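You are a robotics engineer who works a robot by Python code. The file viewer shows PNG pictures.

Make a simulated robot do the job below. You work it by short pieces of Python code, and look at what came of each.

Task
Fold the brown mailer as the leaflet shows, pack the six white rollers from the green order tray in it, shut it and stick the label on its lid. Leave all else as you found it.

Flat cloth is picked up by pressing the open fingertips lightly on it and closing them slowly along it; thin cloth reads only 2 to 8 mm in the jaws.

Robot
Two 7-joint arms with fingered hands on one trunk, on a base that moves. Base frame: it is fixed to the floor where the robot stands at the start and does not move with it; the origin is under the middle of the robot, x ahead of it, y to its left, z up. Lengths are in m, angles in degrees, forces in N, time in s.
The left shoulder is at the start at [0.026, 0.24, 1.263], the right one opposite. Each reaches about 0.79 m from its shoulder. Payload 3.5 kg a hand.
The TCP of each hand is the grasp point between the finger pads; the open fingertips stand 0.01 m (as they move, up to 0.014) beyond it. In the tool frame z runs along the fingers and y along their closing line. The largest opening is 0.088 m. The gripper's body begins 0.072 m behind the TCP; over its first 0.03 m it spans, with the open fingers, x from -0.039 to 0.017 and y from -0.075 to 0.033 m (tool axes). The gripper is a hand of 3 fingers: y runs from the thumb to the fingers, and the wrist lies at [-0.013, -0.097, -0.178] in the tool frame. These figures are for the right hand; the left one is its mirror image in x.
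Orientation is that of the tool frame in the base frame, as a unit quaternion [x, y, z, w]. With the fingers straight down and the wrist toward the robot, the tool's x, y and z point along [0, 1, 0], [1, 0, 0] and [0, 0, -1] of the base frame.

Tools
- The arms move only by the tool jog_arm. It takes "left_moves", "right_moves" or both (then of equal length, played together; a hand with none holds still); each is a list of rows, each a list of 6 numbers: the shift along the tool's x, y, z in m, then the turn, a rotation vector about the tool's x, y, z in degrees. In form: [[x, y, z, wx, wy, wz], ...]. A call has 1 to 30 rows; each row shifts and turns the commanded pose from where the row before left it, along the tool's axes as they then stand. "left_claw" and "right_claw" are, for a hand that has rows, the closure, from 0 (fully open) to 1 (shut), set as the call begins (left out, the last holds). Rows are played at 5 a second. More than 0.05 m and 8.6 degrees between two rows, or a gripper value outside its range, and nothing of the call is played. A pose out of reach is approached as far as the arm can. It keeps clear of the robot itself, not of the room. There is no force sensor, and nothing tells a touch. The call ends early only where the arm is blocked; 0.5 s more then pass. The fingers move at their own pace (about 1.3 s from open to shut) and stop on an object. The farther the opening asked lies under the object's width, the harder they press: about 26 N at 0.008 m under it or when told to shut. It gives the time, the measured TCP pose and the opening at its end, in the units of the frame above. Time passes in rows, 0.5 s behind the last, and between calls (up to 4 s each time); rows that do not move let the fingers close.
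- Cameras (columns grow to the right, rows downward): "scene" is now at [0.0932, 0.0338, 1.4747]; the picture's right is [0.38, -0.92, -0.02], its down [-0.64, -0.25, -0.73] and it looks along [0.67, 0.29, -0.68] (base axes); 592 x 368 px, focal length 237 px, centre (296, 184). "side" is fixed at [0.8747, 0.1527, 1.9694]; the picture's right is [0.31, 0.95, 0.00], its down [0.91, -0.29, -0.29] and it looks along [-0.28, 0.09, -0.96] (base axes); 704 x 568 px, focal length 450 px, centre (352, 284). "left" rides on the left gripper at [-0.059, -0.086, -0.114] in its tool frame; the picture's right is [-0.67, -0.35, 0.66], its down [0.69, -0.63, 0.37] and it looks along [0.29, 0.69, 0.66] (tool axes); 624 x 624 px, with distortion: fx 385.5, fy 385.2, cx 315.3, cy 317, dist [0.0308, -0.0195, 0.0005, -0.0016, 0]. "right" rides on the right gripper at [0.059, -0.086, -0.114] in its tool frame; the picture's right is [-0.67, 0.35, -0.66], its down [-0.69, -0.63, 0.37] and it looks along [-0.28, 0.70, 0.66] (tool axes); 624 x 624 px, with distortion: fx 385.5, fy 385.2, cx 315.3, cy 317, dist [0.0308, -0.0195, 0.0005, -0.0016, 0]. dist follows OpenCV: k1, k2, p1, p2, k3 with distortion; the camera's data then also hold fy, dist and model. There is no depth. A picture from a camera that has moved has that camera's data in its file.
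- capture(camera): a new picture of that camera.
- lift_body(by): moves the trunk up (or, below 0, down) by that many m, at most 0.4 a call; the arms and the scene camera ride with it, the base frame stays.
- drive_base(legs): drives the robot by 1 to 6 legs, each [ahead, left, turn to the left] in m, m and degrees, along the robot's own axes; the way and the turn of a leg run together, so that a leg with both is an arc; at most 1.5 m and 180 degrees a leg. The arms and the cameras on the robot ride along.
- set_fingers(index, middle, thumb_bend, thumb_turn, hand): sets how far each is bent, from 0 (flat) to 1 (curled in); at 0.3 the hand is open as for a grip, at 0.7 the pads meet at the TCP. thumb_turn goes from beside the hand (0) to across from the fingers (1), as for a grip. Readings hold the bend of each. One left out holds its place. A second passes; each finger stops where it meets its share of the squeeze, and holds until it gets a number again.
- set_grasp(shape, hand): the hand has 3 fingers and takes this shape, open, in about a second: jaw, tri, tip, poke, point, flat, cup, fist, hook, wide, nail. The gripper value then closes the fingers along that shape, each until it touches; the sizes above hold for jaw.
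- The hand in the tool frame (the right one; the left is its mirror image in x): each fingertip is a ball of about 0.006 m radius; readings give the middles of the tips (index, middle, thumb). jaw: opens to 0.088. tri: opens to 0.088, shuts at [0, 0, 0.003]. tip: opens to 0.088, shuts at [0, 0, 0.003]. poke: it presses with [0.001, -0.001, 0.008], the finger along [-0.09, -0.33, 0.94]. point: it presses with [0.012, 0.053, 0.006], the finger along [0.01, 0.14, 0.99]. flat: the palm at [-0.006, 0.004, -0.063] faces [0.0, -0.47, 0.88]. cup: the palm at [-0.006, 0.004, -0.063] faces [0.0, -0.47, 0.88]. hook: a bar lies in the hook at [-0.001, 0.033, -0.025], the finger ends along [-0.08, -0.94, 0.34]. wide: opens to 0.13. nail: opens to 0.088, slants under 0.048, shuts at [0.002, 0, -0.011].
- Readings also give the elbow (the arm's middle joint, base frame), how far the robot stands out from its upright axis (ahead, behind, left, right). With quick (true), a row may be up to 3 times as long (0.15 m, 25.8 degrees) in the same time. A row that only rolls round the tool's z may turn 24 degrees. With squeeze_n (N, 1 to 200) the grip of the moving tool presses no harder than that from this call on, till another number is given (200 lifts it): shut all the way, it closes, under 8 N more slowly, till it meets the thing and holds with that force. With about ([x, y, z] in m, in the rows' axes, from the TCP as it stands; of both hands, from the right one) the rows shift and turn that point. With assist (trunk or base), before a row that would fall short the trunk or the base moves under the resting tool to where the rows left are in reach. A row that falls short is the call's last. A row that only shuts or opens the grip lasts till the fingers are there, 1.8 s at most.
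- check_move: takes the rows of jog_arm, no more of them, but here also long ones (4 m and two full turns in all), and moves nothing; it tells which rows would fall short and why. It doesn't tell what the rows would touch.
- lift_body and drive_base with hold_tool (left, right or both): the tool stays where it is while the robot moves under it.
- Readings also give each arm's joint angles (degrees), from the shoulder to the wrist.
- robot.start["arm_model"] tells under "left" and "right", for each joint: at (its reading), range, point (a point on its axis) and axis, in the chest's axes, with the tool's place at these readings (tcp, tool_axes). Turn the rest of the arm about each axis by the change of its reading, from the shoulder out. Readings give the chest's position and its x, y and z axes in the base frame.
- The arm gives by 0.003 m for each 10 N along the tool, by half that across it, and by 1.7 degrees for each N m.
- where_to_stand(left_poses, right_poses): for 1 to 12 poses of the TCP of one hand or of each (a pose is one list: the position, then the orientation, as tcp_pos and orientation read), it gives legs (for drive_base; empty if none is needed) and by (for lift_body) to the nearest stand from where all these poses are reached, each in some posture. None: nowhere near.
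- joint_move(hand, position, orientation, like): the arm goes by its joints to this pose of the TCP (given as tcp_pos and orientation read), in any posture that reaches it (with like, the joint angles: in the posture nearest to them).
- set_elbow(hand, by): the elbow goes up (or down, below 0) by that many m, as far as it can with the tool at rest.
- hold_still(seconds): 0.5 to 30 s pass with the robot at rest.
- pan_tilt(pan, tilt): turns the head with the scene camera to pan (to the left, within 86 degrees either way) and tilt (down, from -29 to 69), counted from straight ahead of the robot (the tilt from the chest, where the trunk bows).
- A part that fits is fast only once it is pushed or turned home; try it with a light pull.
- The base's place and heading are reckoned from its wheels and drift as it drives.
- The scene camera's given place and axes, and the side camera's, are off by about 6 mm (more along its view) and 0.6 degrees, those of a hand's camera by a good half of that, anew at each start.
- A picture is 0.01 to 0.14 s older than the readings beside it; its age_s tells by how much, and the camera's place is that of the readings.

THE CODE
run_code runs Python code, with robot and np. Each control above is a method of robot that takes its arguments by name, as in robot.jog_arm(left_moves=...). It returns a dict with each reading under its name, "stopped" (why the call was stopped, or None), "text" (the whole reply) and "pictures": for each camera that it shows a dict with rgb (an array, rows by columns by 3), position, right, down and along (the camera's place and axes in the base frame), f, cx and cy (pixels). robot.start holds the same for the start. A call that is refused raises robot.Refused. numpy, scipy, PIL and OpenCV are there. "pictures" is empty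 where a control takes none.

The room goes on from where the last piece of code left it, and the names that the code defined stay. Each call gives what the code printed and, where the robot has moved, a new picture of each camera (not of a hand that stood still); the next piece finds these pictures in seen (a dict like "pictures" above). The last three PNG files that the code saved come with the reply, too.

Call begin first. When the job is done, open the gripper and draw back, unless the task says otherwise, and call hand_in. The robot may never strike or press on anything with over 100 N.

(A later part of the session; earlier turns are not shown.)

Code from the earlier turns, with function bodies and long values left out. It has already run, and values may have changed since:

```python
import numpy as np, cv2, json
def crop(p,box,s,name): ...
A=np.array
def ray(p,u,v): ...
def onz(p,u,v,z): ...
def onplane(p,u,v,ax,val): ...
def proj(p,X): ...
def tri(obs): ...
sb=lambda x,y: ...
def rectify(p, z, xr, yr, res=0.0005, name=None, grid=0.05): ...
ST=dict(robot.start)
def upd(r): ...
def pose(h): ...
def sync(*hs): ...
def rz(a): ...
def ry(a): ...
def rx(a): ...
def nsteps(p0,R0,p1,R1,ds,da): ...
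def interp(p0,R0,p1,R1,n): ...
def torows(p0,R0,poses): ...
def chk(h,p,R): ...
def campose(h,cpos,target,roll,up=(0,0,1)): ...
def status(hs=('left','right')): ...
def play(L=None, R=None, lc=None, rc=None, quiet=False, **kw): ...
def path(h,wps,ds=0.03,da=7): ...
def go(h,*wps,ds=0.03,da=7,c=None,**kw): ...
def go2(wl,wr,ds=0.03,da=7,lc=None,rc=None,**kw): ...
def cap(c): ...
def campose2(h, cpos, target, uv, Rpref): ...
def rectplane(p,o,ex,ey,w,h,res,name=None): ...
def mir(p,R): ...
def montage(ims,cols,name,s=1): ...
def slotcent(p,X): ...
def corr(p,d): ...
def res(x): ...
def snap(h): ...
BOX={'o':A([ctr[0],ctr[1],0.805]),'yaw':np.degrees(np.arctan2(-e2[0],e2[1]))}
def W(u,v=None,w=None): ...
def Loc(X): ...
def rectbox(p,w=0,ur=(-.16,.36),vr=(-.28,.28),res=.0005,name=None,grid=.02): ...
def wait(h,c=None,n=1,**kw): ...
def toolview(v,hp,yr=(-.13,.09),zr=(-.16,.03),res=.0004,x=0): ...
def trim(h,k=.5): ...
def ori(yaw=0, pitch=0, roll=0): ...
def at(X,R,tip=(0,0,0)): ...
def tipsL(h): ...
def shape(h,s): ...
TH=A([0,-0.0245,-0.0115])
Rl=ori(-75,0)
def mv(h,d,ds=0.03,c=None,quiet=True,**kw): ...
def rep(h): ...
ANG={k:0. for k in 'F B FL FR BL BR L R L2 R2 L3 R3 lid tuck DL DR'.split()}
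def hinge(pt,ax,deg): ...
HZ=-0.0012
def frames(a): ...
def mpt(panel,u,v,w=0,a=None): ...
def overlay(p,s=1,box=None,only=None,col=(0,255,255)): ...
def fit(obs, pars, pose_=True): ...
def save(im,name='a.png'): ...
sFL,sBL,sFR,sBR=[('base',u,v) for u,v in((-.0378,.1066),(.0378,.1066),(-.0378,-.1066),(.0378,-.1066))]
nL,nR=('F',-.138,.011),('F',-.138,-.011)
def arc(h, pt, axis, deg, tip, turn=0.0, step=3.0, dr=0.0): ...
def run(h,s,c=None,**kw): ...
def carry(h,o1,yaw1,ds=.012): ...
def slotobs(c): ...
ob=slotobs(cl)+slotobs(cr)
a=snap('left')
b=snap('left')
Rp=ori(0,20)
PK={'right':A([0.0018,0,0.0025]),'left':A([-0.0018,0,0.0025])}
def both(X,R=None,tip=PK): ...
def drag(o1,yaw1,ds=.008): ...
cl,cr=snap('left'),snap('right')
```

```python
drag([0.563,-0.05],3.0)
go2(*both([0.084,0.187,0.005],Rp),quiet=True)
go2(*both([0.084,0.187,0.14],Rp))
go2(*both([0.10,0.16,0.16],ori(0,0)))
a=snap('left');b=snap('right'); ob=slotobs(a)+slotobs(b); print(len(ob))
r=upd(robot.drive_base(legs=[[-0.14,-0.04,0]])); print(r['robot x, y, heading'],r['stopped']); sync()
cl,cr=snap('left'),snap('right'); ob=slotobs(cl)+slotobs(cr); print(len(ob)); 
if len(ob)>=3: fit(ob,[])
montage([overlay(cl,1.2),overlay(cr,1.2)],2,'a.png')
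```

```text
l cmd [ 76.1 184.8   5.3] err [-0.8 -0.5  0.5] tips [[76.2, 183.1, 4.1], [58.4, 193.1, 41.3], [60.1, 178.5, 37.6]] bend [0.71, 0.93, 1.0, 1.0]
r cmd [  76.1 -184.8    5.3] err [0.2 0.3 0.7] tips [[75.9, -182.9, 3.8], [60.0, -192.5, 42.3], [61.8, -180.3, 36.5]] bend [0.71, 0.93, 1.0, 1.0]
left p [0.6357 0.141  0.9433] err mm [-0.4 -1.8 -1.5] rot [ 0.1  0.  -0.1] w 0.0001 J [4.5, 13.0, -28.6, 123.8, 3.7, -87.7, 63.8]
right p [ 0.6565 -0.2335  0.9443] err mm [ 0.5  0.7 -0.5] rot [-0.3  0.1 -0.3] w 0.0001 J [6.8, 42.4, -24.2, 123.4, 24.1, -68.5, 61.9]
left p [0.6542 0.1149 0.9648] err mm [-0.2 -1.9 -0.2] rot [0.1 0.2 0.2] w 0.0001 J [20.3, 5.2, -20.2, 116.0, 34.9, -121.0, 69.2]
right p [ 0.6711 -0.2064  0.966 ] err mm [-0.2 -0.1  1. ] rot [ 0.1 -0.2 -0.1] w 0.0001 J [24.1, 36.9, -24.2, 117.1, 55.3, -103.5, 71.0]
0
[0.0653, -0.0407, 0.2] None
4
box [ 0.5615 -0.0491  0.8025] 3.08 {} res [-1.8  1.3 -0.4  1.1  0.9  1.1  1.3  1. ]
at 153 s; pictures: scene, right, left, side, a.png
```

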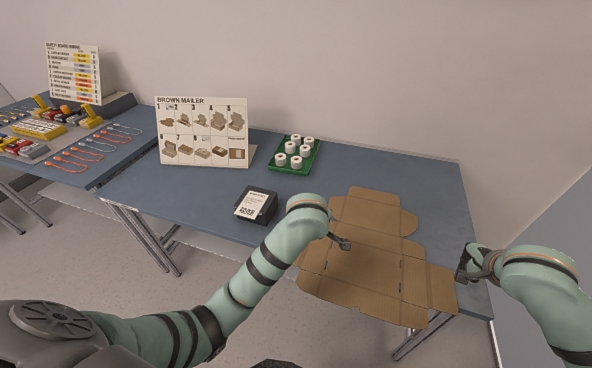

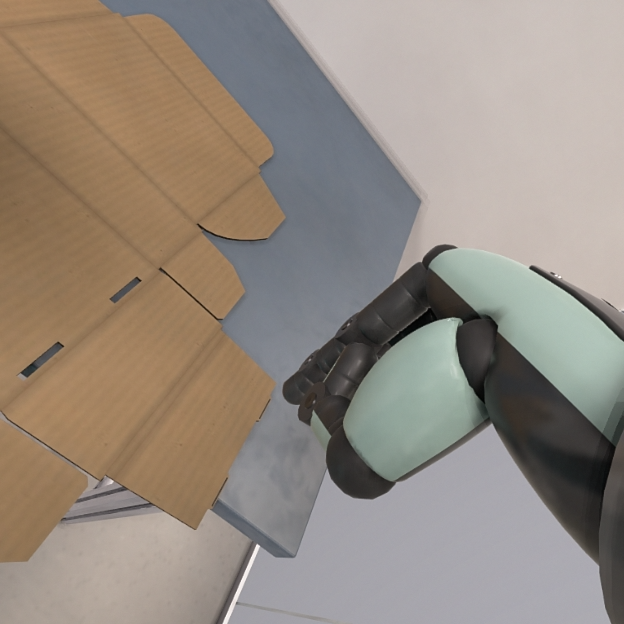

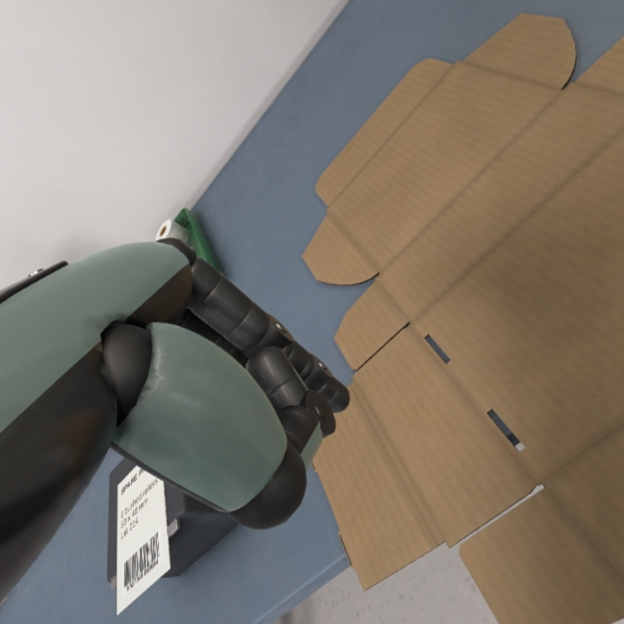

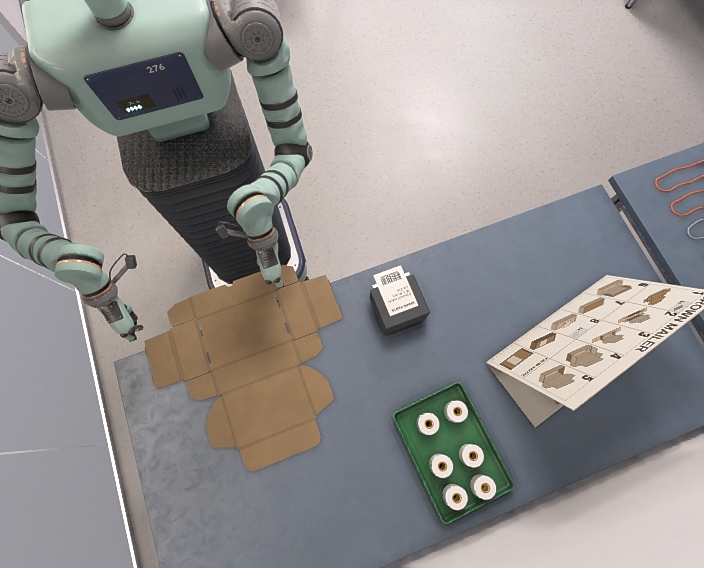

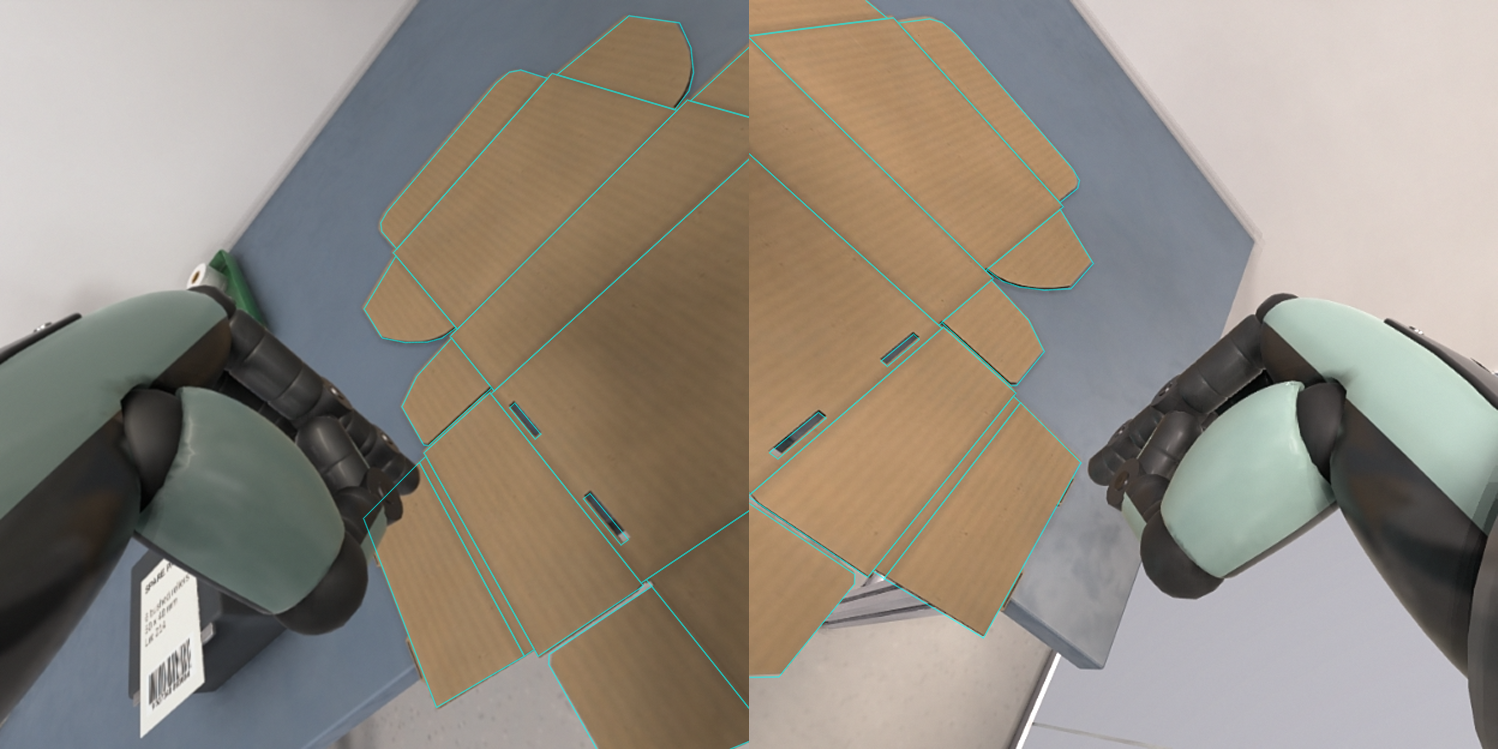

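```python
shape('left','jaw'); shape('right','nail')
Rl=ori(-75,0)
go('left',at([0.035,0.04,0.06],Rl),c=0); trim('left')
go('left',at([0.035,0.04,0.015],Rl),quiet=True); trim('left',.3)
go('left',at([0.035,0.04,0.006],Rl),ds=.004,quiet=True); rep('left')
go('right',at([-0.16,-0.055,0.07],ori(0,20),TH),at([-0.155,-0.055,-0.0105],ori(0,30),TH),c=0.6); trim('right')
go('right',at([-0.128,-0.055,-0.0105],ori(0,30),TH),ds=.01,quiet=True); rep('right')
cl,cr=snap('left'),snap('right')
montage([overlay(cl,1.2),overlay(cr,1.2)],2,'a.png')
```

```text
left p [ 0.5967 -0.0069  0.8625] err mm [2.4 0.4 0. ] rot [ 0.4 -0.2 -0.3] w 0.0861 J [45.5, 14.4, -33.2, 60.4, 81.4, -73.8, -25.9]
l cmd [35. 40.  6.] err [-0.3 -2.5  2.1] tips [[42.8, -11.6, 6.8], [56.3, -8.2, 6.1], [22.4, 85.5, 6.9]] bend [0.31, 0.3, 0.33, 0.97]
right p [ 0.437  -0.1116  0.7926] err mm [ 0.4 -0.7 -1.7] rot [-0.1 -0.3  0.3] w 0.0365 J [6.8, 23.1, -61.4, 98.0, -35.9, -67.7, 106.2]
r cmd [-101.   -55.    -8.2] err [ 0.4  0.6 -0.7] tips [[-85.9, -52.5, 12.2], [-123.1, -62.5, 24.0], [-127.1, -53.5, -10.9]] bend [0.63, 0.93, 0.42, 1.0]
at 164 s; pictures: scene, right, left, side, a.png
```

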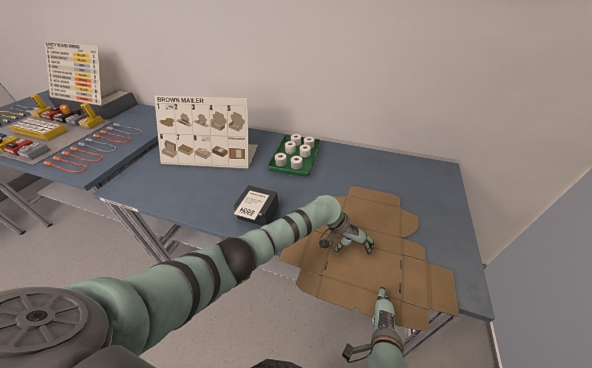

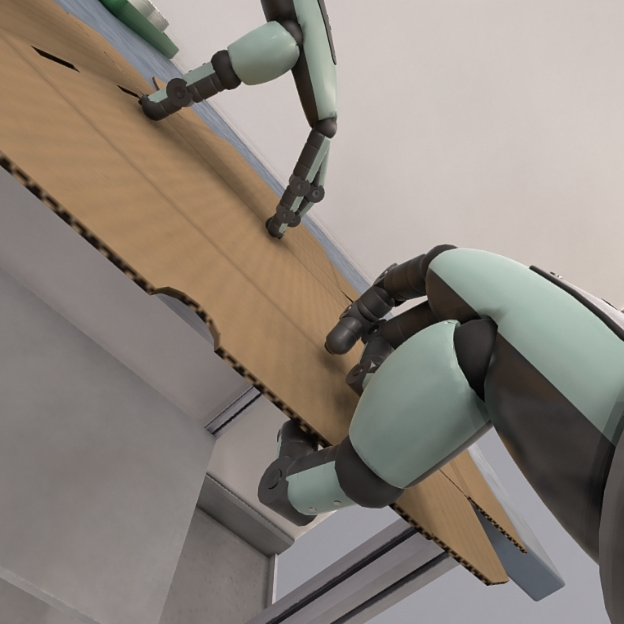

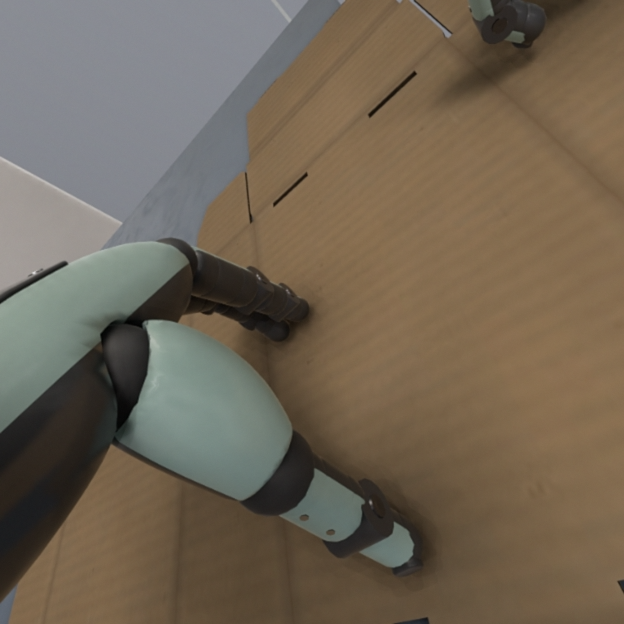

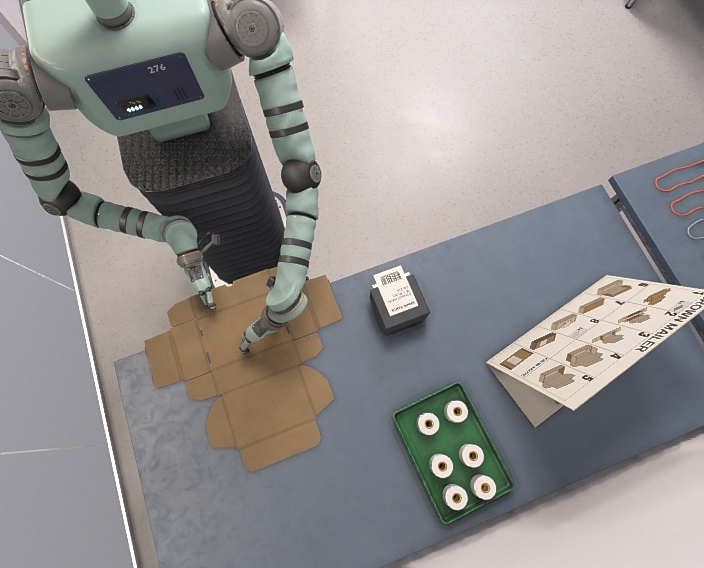

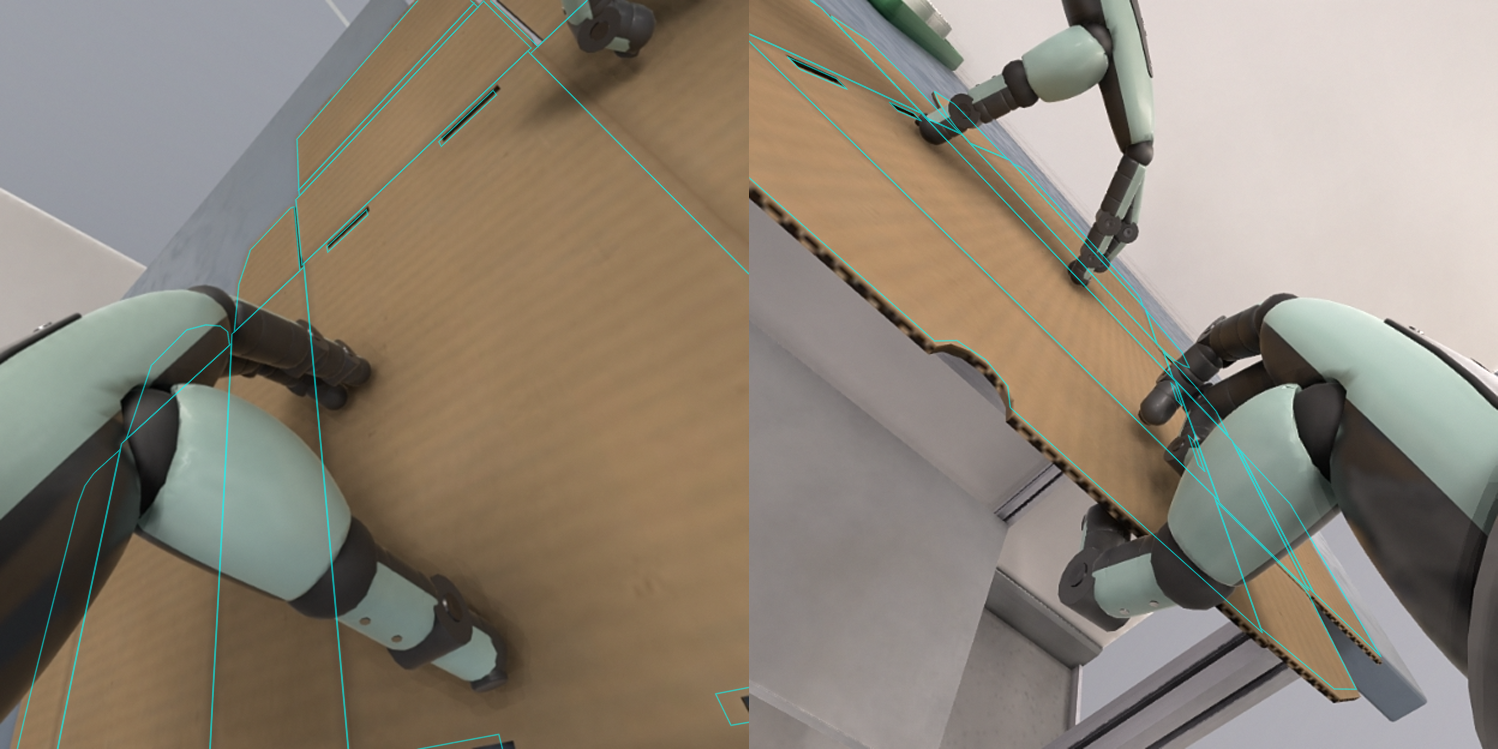

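```python
mv('left',[0,0,-.001])
HF=[-.071,0,HZ]
run('right',arc('right',HF,[0,1,0],60,TH,turn=.25,step=4),quiet=True); rep('right')
ANG['F']=59; a=snap('right'); al=snap('left'); ia=overlay(a); ial=overlay(al)
run('right',arc('right',HF,[0,1,0],-50,TH,turn=.25,step=4),quiet=True); rep('right')
b=snap('right'); bl=snap('left')
montage([ia,ial,b['rgb'],bl['rgb']],2,'a.png')
```

```text
r cmd [-80.9 -55.   38.7] err [-2.3 -1.9 -1. ] tips [[-63.5, -55.0, 54.2], [-96.4, -64.9, 75.3], [-109.3, -56.0, 42.7]] bend [0.63, 0.93, 0.43, 1.0]
r cmd [-101.7  -55.     0.7] err [-1.8 -1.8  2. ] tips [[-87.8, -54.9, 23.0], [-124.4, -64.9, 36.6], [-131.3, -55.1, 1.6]] bend [0.63, 0.93, 0.42, 1.0]
at 171 s; pictures: scene, right, left, side, a.png
```

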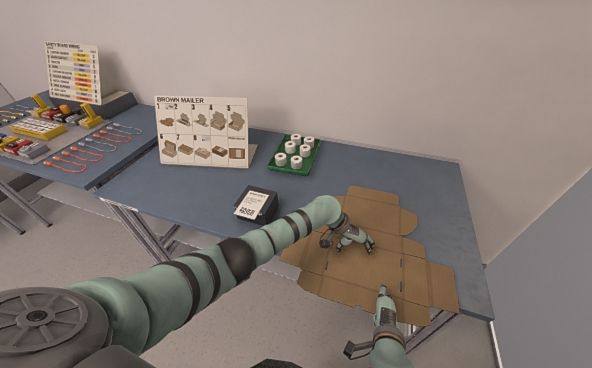

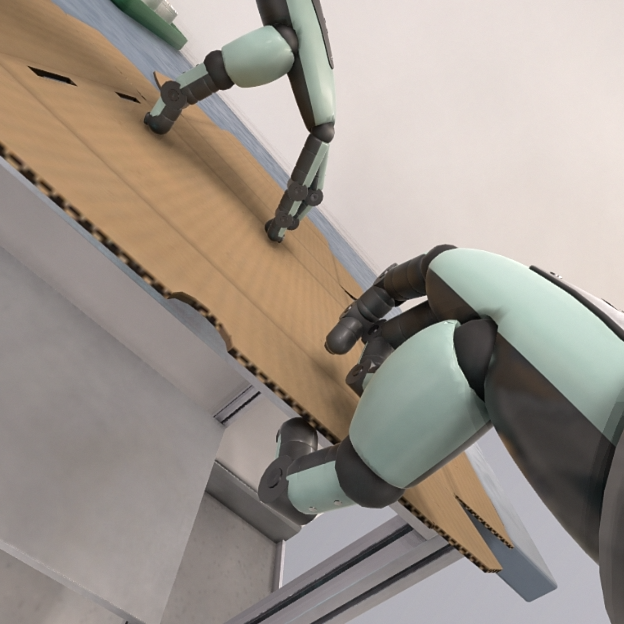

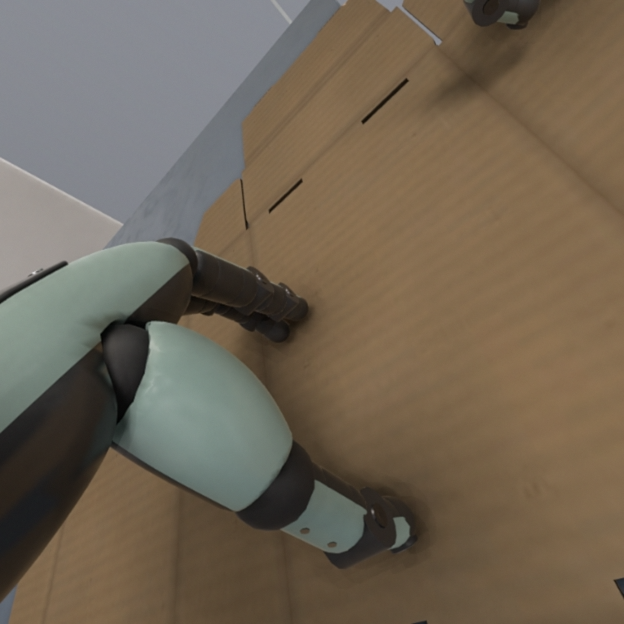

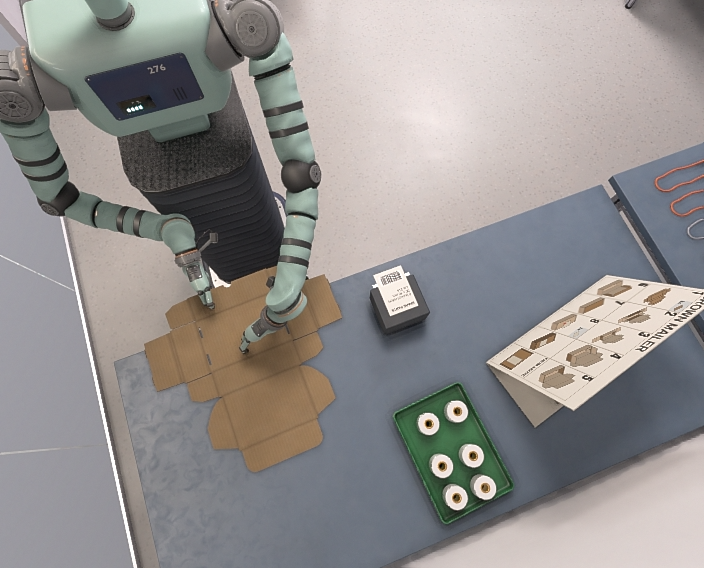

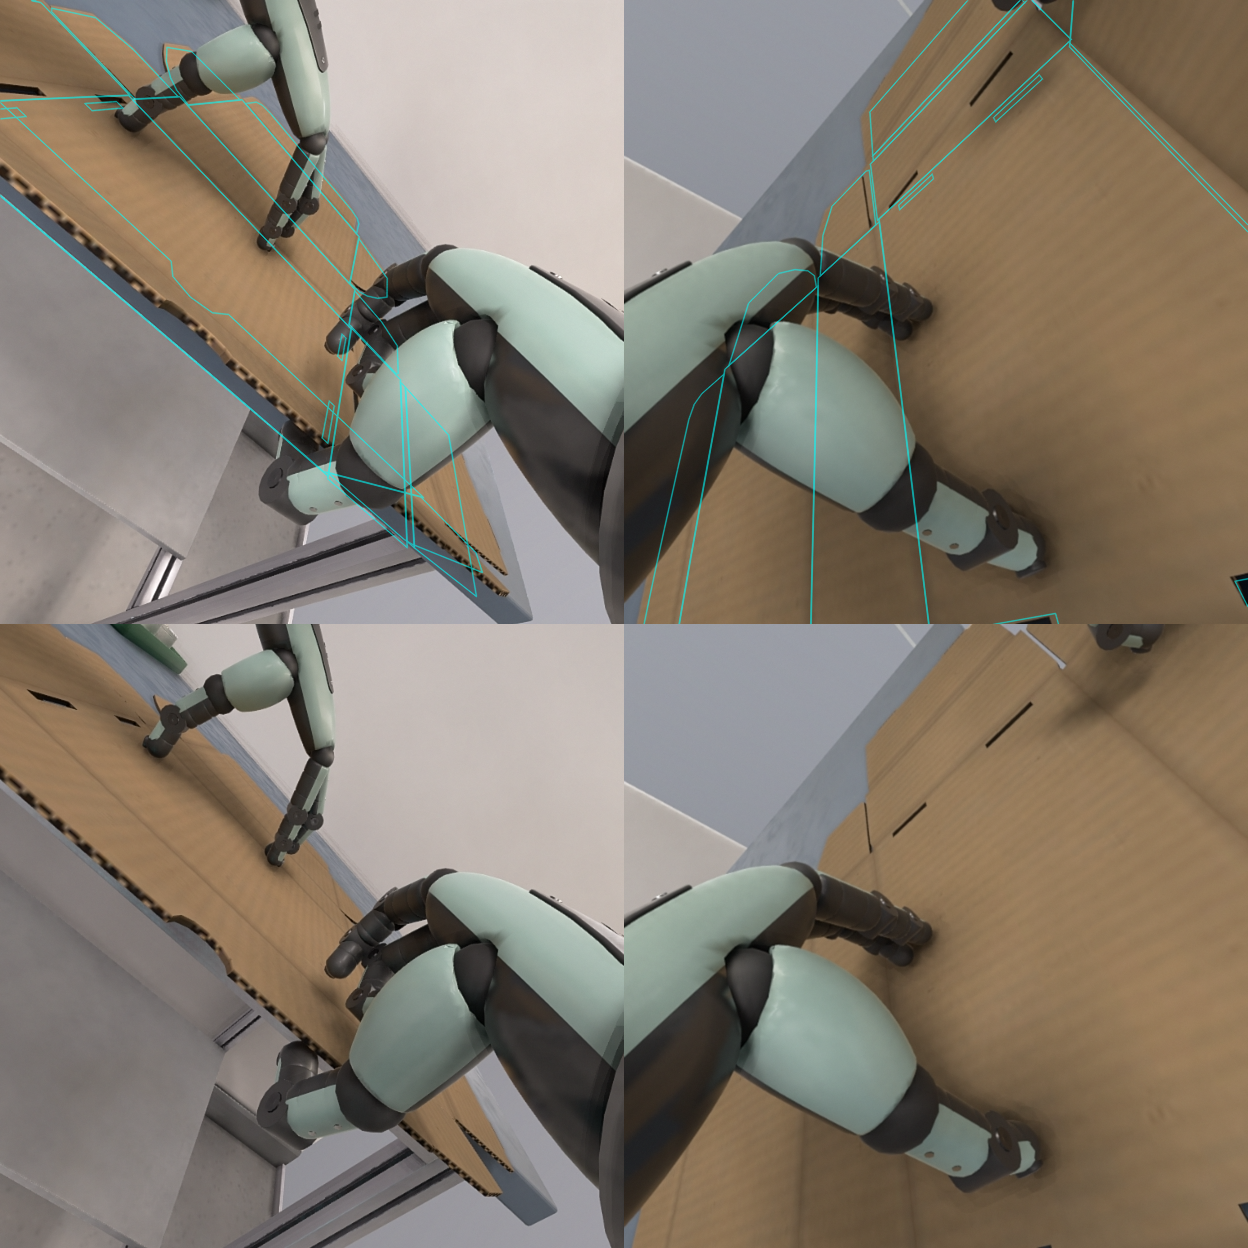

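```python
mv('left',[0,0,.025]); 
cl=snap('left'); ob=slotobs(cl); print(len(ob))
Rl=ori(-88,0)
go('left',at([-0.014,0.05,0.025],Rl)); trim('left')
cl2=snap('left'); cr=snap('right')
ob+=slotobs(cl2); print(len(ob)); fit(ob,[])
ANG['F']=15
montage([overlay(cl2,1.2),overlay(cr,1.2)],2,'a.png')
```

```text
2
left p [0.5438 0.0001 0.8276] err mm [-1.1  0.   0.1] rot [-0.   0.1  0.2] w 0.0832 J [39.1, 15.7, -34.6, 65.1, 86.8, -78.2, -36.8]
3
box [ 0.5601 -0.0519  0.8025] 5.5 {} res [-1.2  0.   1.7 -0.5  0.3  0.8]
at 174 s; pictures: scene, left, side, a.png
```

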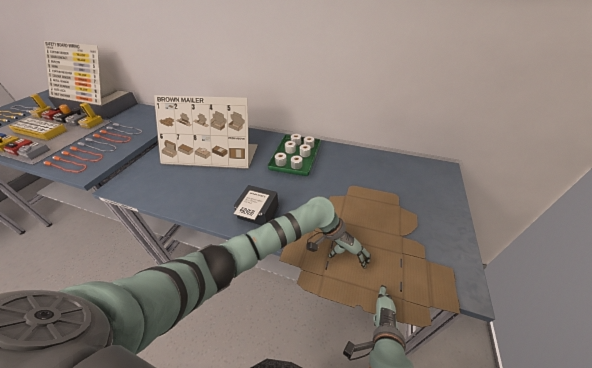

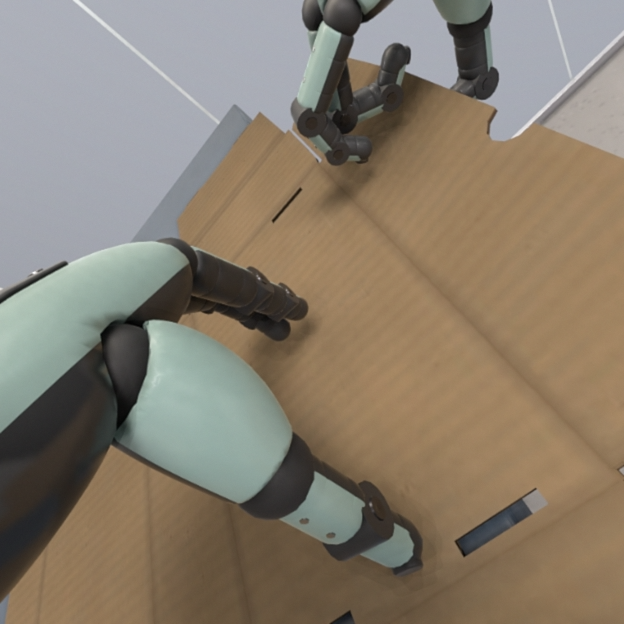

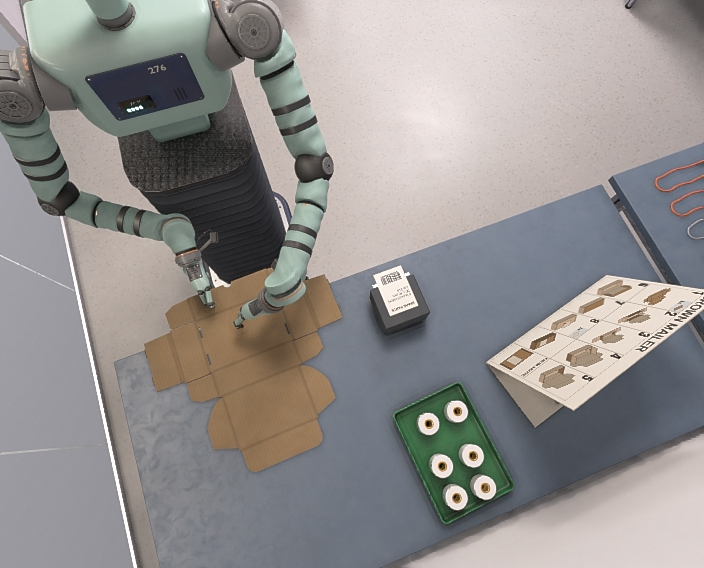

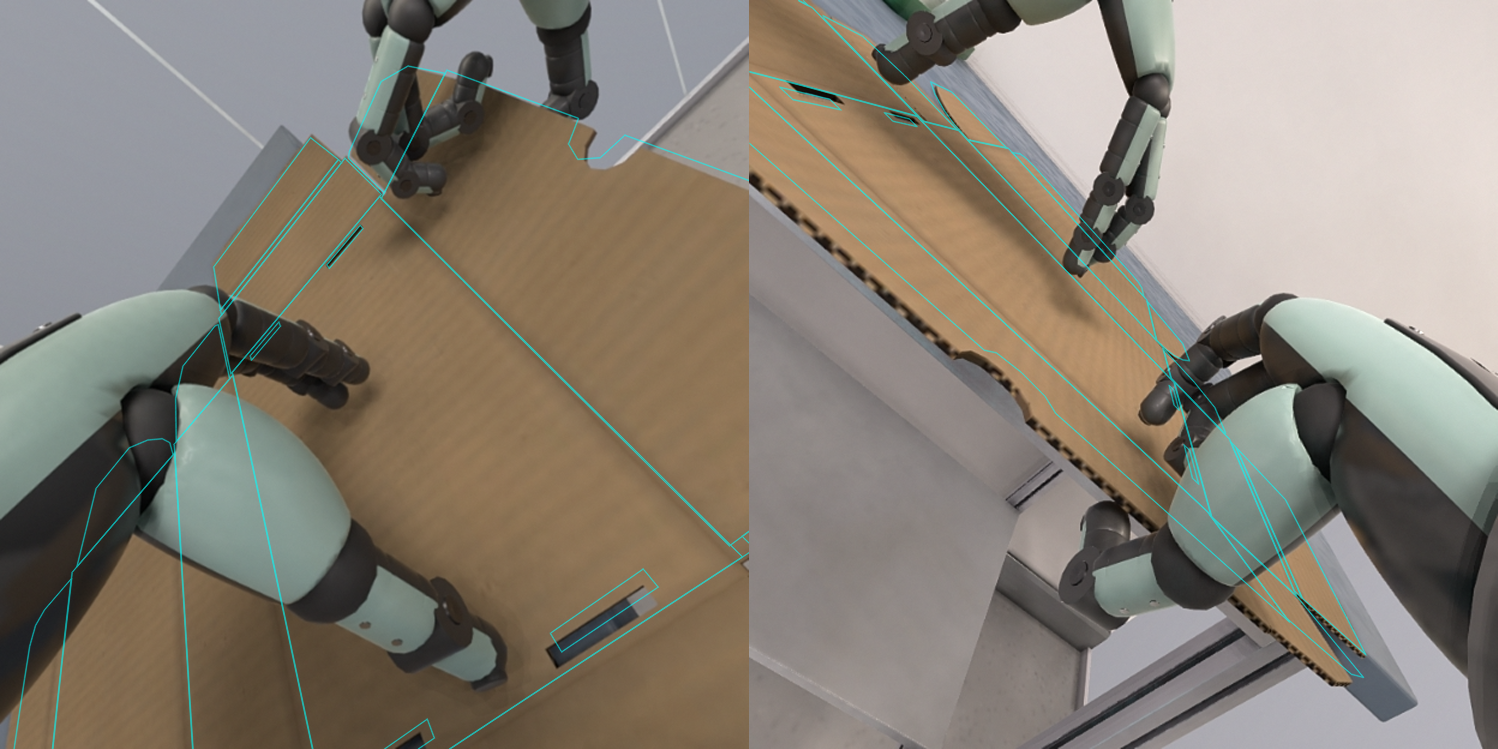

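```python
fit(ob+[(cl2,sFL,(501,523))],[])
go('right',at([-0.128,-0.05,-0.0115],ori(0,30),TH),ds=.01,quiet=True); trim('right',.3); rep('right')
go('left',at([-0.014,0.05,0.012],Rl),quiet=True); trim('left',.3)
go('left',at([-0.014,0.05,0.003],Rl),ds=.004,quiet=True); rep('left')
ANG['F']=0
cl,cr=snap('left'),snap('right')
montage([overlay(cl,1.2),overlay(cr,1.2)],2,'a.png')
```

```text
box [ 0.561  -0.0497  0.8025] 4.75 {} res [ 0.8  1.8  2.5  0.6  1.8  2.1 -0.8 -1. ]
r cmd [-100.8  -50.    -9.3] err [ 0.5 -0.  -0.1] tips [[-85.5, -48.1, 11.5], [-122.5, -58.1, 23.7], [-126.4, -49.9, -11.0]] bend [0.63, 0.93, 0.42, 1.0]
l cmd [-14.  50.   3.] err [-0.5 -1.4  5.3] tips [[-18.5, -1.3, 7.2], [-5.4, -2.2, 5.6], [-15.0, 99.0, 6.7]] bend [0.3, 0.3, 0.33, 0.97]
at 176 s; pictures: scene, right, left, side, a.png
```

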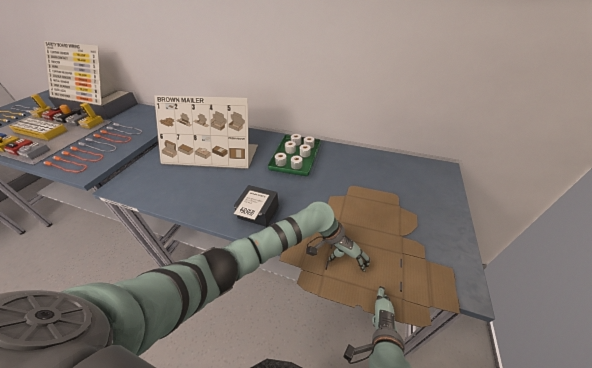

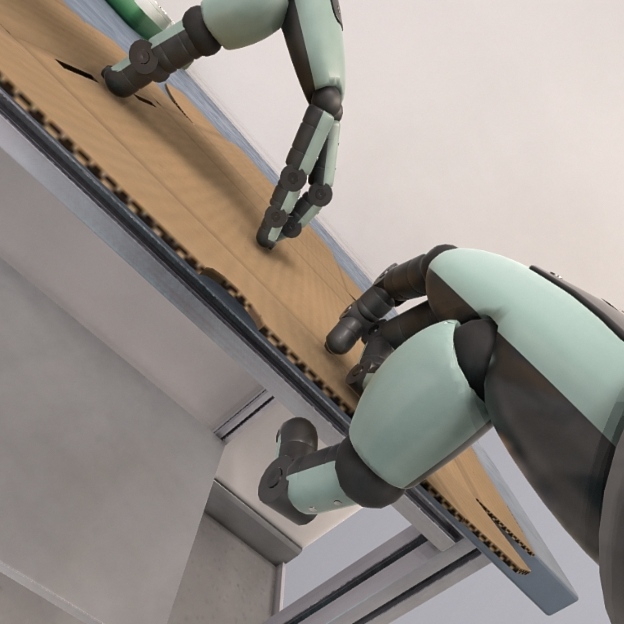

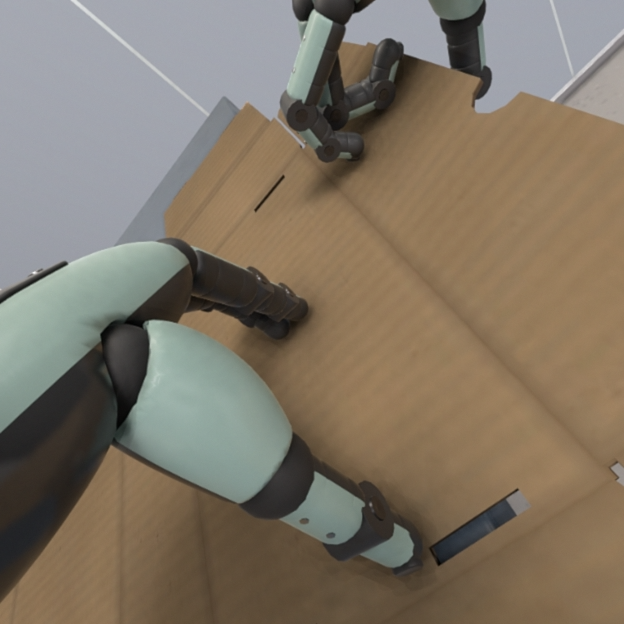

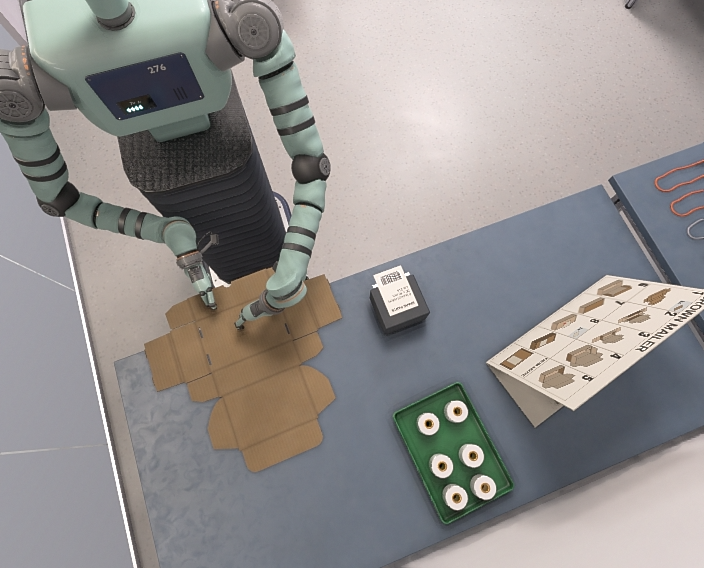

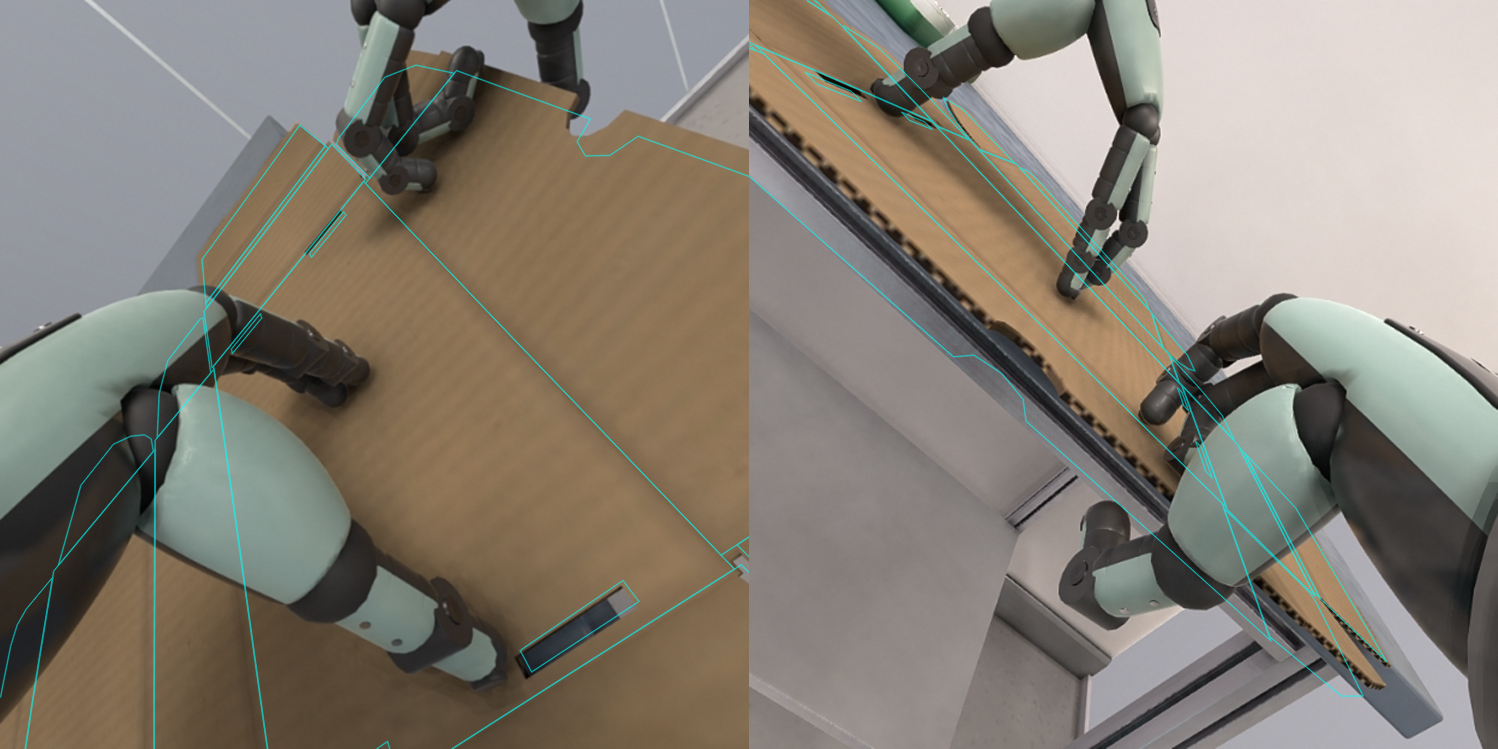

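```python
run('right',arc('right',HF,[0,1,0],50,TH,turn=.25,step=4),quiet=True); rep('right'); rep('left')
ANG['F']=48; a=snap('left'); ia=overlay(a)
run('right',arc('right',HF,[0,1,0],47,TH,turn=.25,step=4),quiet=True); rep('right'); rep('left')
ANG['F']=95; b=snap('left'); ib=overlay(b); ir=overlay(snap('right'))
run('right',arc('right',HF,[0,1,0],-50,TH,turn=.25,step=4),quiet=True); rep('right')
c=snap('left')
montage([ia,ib,ir,c['rgb']],2,'a.png')
```

```text
r cmd [-88.6 -50.   32. ] err [-2.2 -0.1 -2.5] tips [[-71.8, -48.1, 46.9], [-105.5, -58.2, 66.5], [-118.4, -49.0, 32.2]] bend [0.63, 0.93, 0.42, 1.0]
l cmd [-14.  50.   3.] err [-0.1 -1.9  5.4] tips [[-18.1, -1.9, 7.7], [-3.6, -2.8, 5.8], [-14.5, 96.7, 6.7]] bend [0.3, 0.29, 0.36, 0.97]
r cmd [-48.8 -50.   47.4] err [-0.7  1.2  1.2] tips [[-27.4, -46.9, 61.7], [-56.4, -56.9, 87.8], [-76.2, -46.9, 57.2]] bend [0.63, 0.93, 0.42, 1.0]
l cmd [-14.  50.   3.] err [ 1.4 -2.6  6.5] tips [[-16.5, -2.6, 8.6], [-3.4, -3.0, 7.9], [-13.6, 93.7, 7.8]] bend [0.3, 0.3, 0.38, 0.97]
r cmd [-90.4 -50.   30. ] err [-0.9 -0.9  1.7] tips [[-72.5, -49.0, 49.1], [-106.3, -58.9, 68.6], [-118.2, -49.9, 36.4]] bend [0.63, 0.93, 0.43, 1.0]
at 186 s; pictures: scene, right, left, side, a.png
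```

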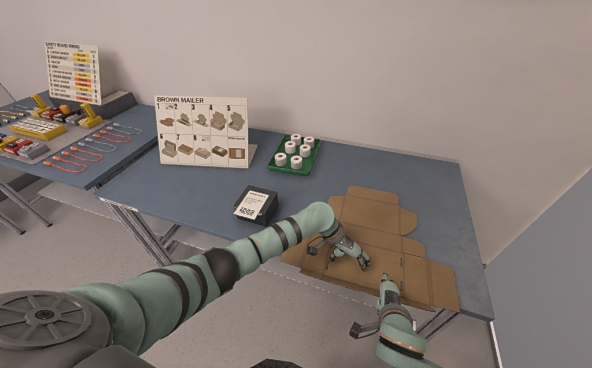

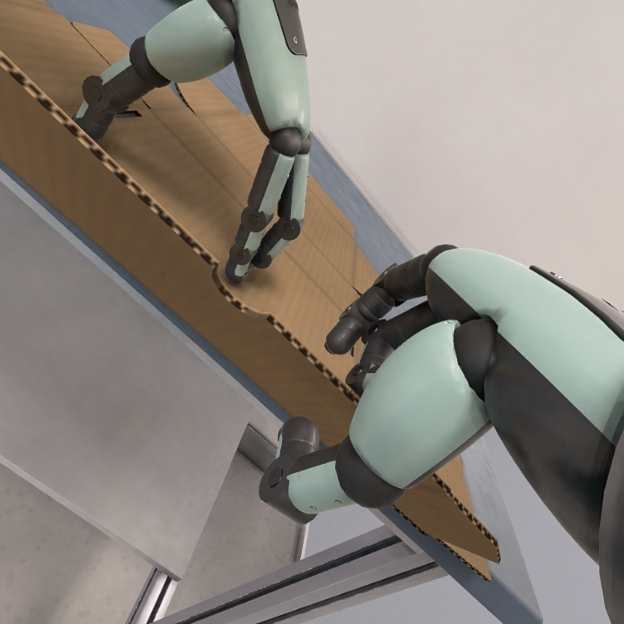

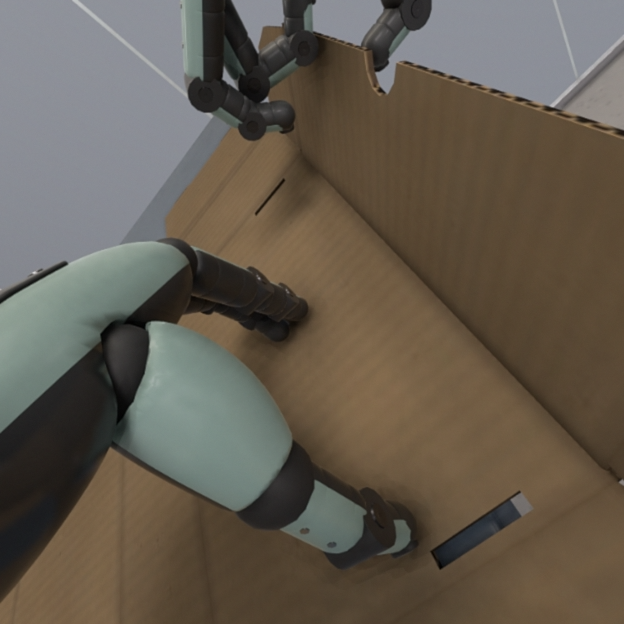

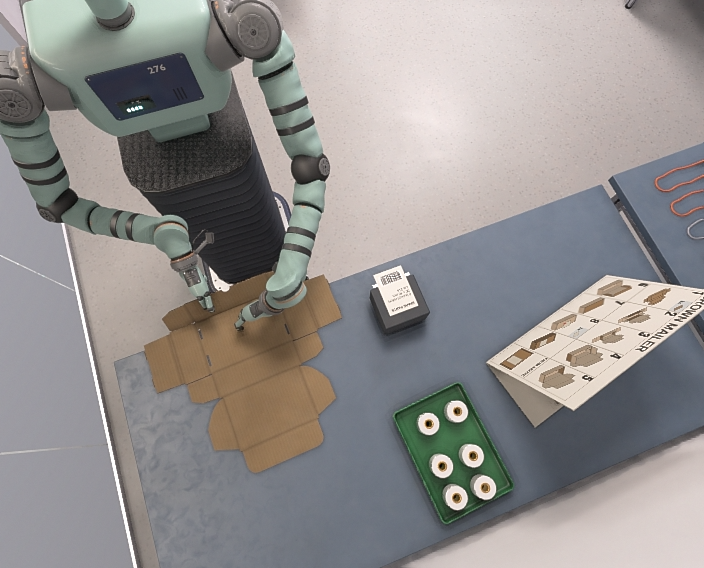

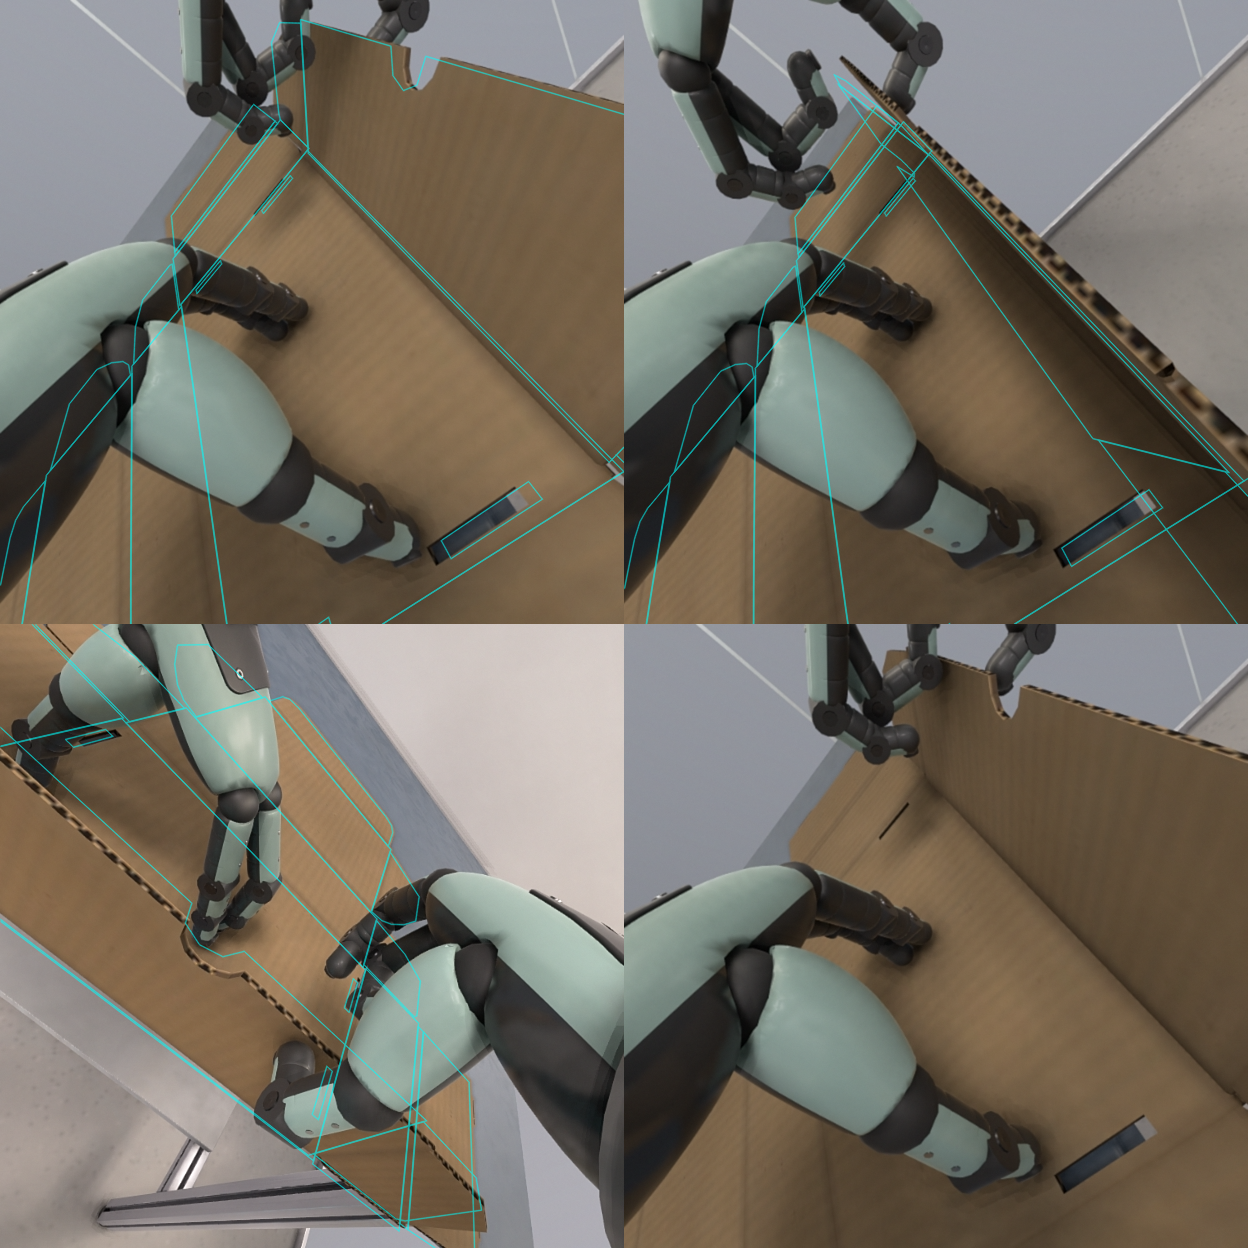

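```python
fit([(c,sFR,(270,197)),(c,sFL,(482,530)),(c,nR,(365,52)),(c,nL,(397,64))],['F'])
def setang(h,hp,ax,n0,target,tip,r=None,off=.0088):
    pass
def wallpt(phi,v,r=.057,off=.0085):  # ball centre outside the front wall at angle phi
    a=np.radians(phi); return A([-.071-r*np.cos(a)-off*np.sin(a),v,HZ+r*np.sin(a)-off*np.cos(a)])
def fw(ph0,ph1,v=-.05):
    n=int(np.ceil(abs(ph1-ph0)/4)); return [at(wallpt(p,v),ori(0,30-.22*p),TH) for p in np.linspace(ph0,ph1,n+1)]
run('right',fw(48,126),quiet=True); rep('right'); rep('left')
ANG['F']=122; b=snap('left'); ib=overlay(b); br=snap('right'); ir=overlay(br)
run('right',fw(126,72),quiet=True); rep('right')
c=snap('left'); cr=snap('right'); ANG['F']=88
montage([ib,ir,overlay(c),overlay(cr)],2,'a.png')
```

```text
box [ 0.5613 -0.0505  0.8025] 4.71 {'F': 54.5} res [ 4.4 -0.3  1.2 -2.8  1.   3.3  0.9  3.1]
r cmd [-19.4 -50.   39.4] err [-1.9 -0.4  1.5] tips [[1.5, -48.5, 52.7], [-26.0, -58.4, 80.5], [-46.5, -49.4, 51.3]] bend [0.63, 0.93, 0.42, 1.0]
l cmd [-14.2  50.8   3. ] err [ 1.3 -3.   6.6] tips [[-16.8, -2.2, 8.7], [-3.8, -2.5, 8.1], [-15.0, 92.4, 7.2]] bend [0.3, 0.3, 0.38, 0.97]
r cmd [-70.1 -50.   45.2] err [-0.7  1.7  0.8] tips [[-50.9, -46.4, 62.2], [-83.5, -56.4, 83.8], [-97.8, -47.1, 51.6]] bend [0.63, 0.93, 0.43, 1.0]
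at 196 s; pictures: scene, right, left, side, a.png
```

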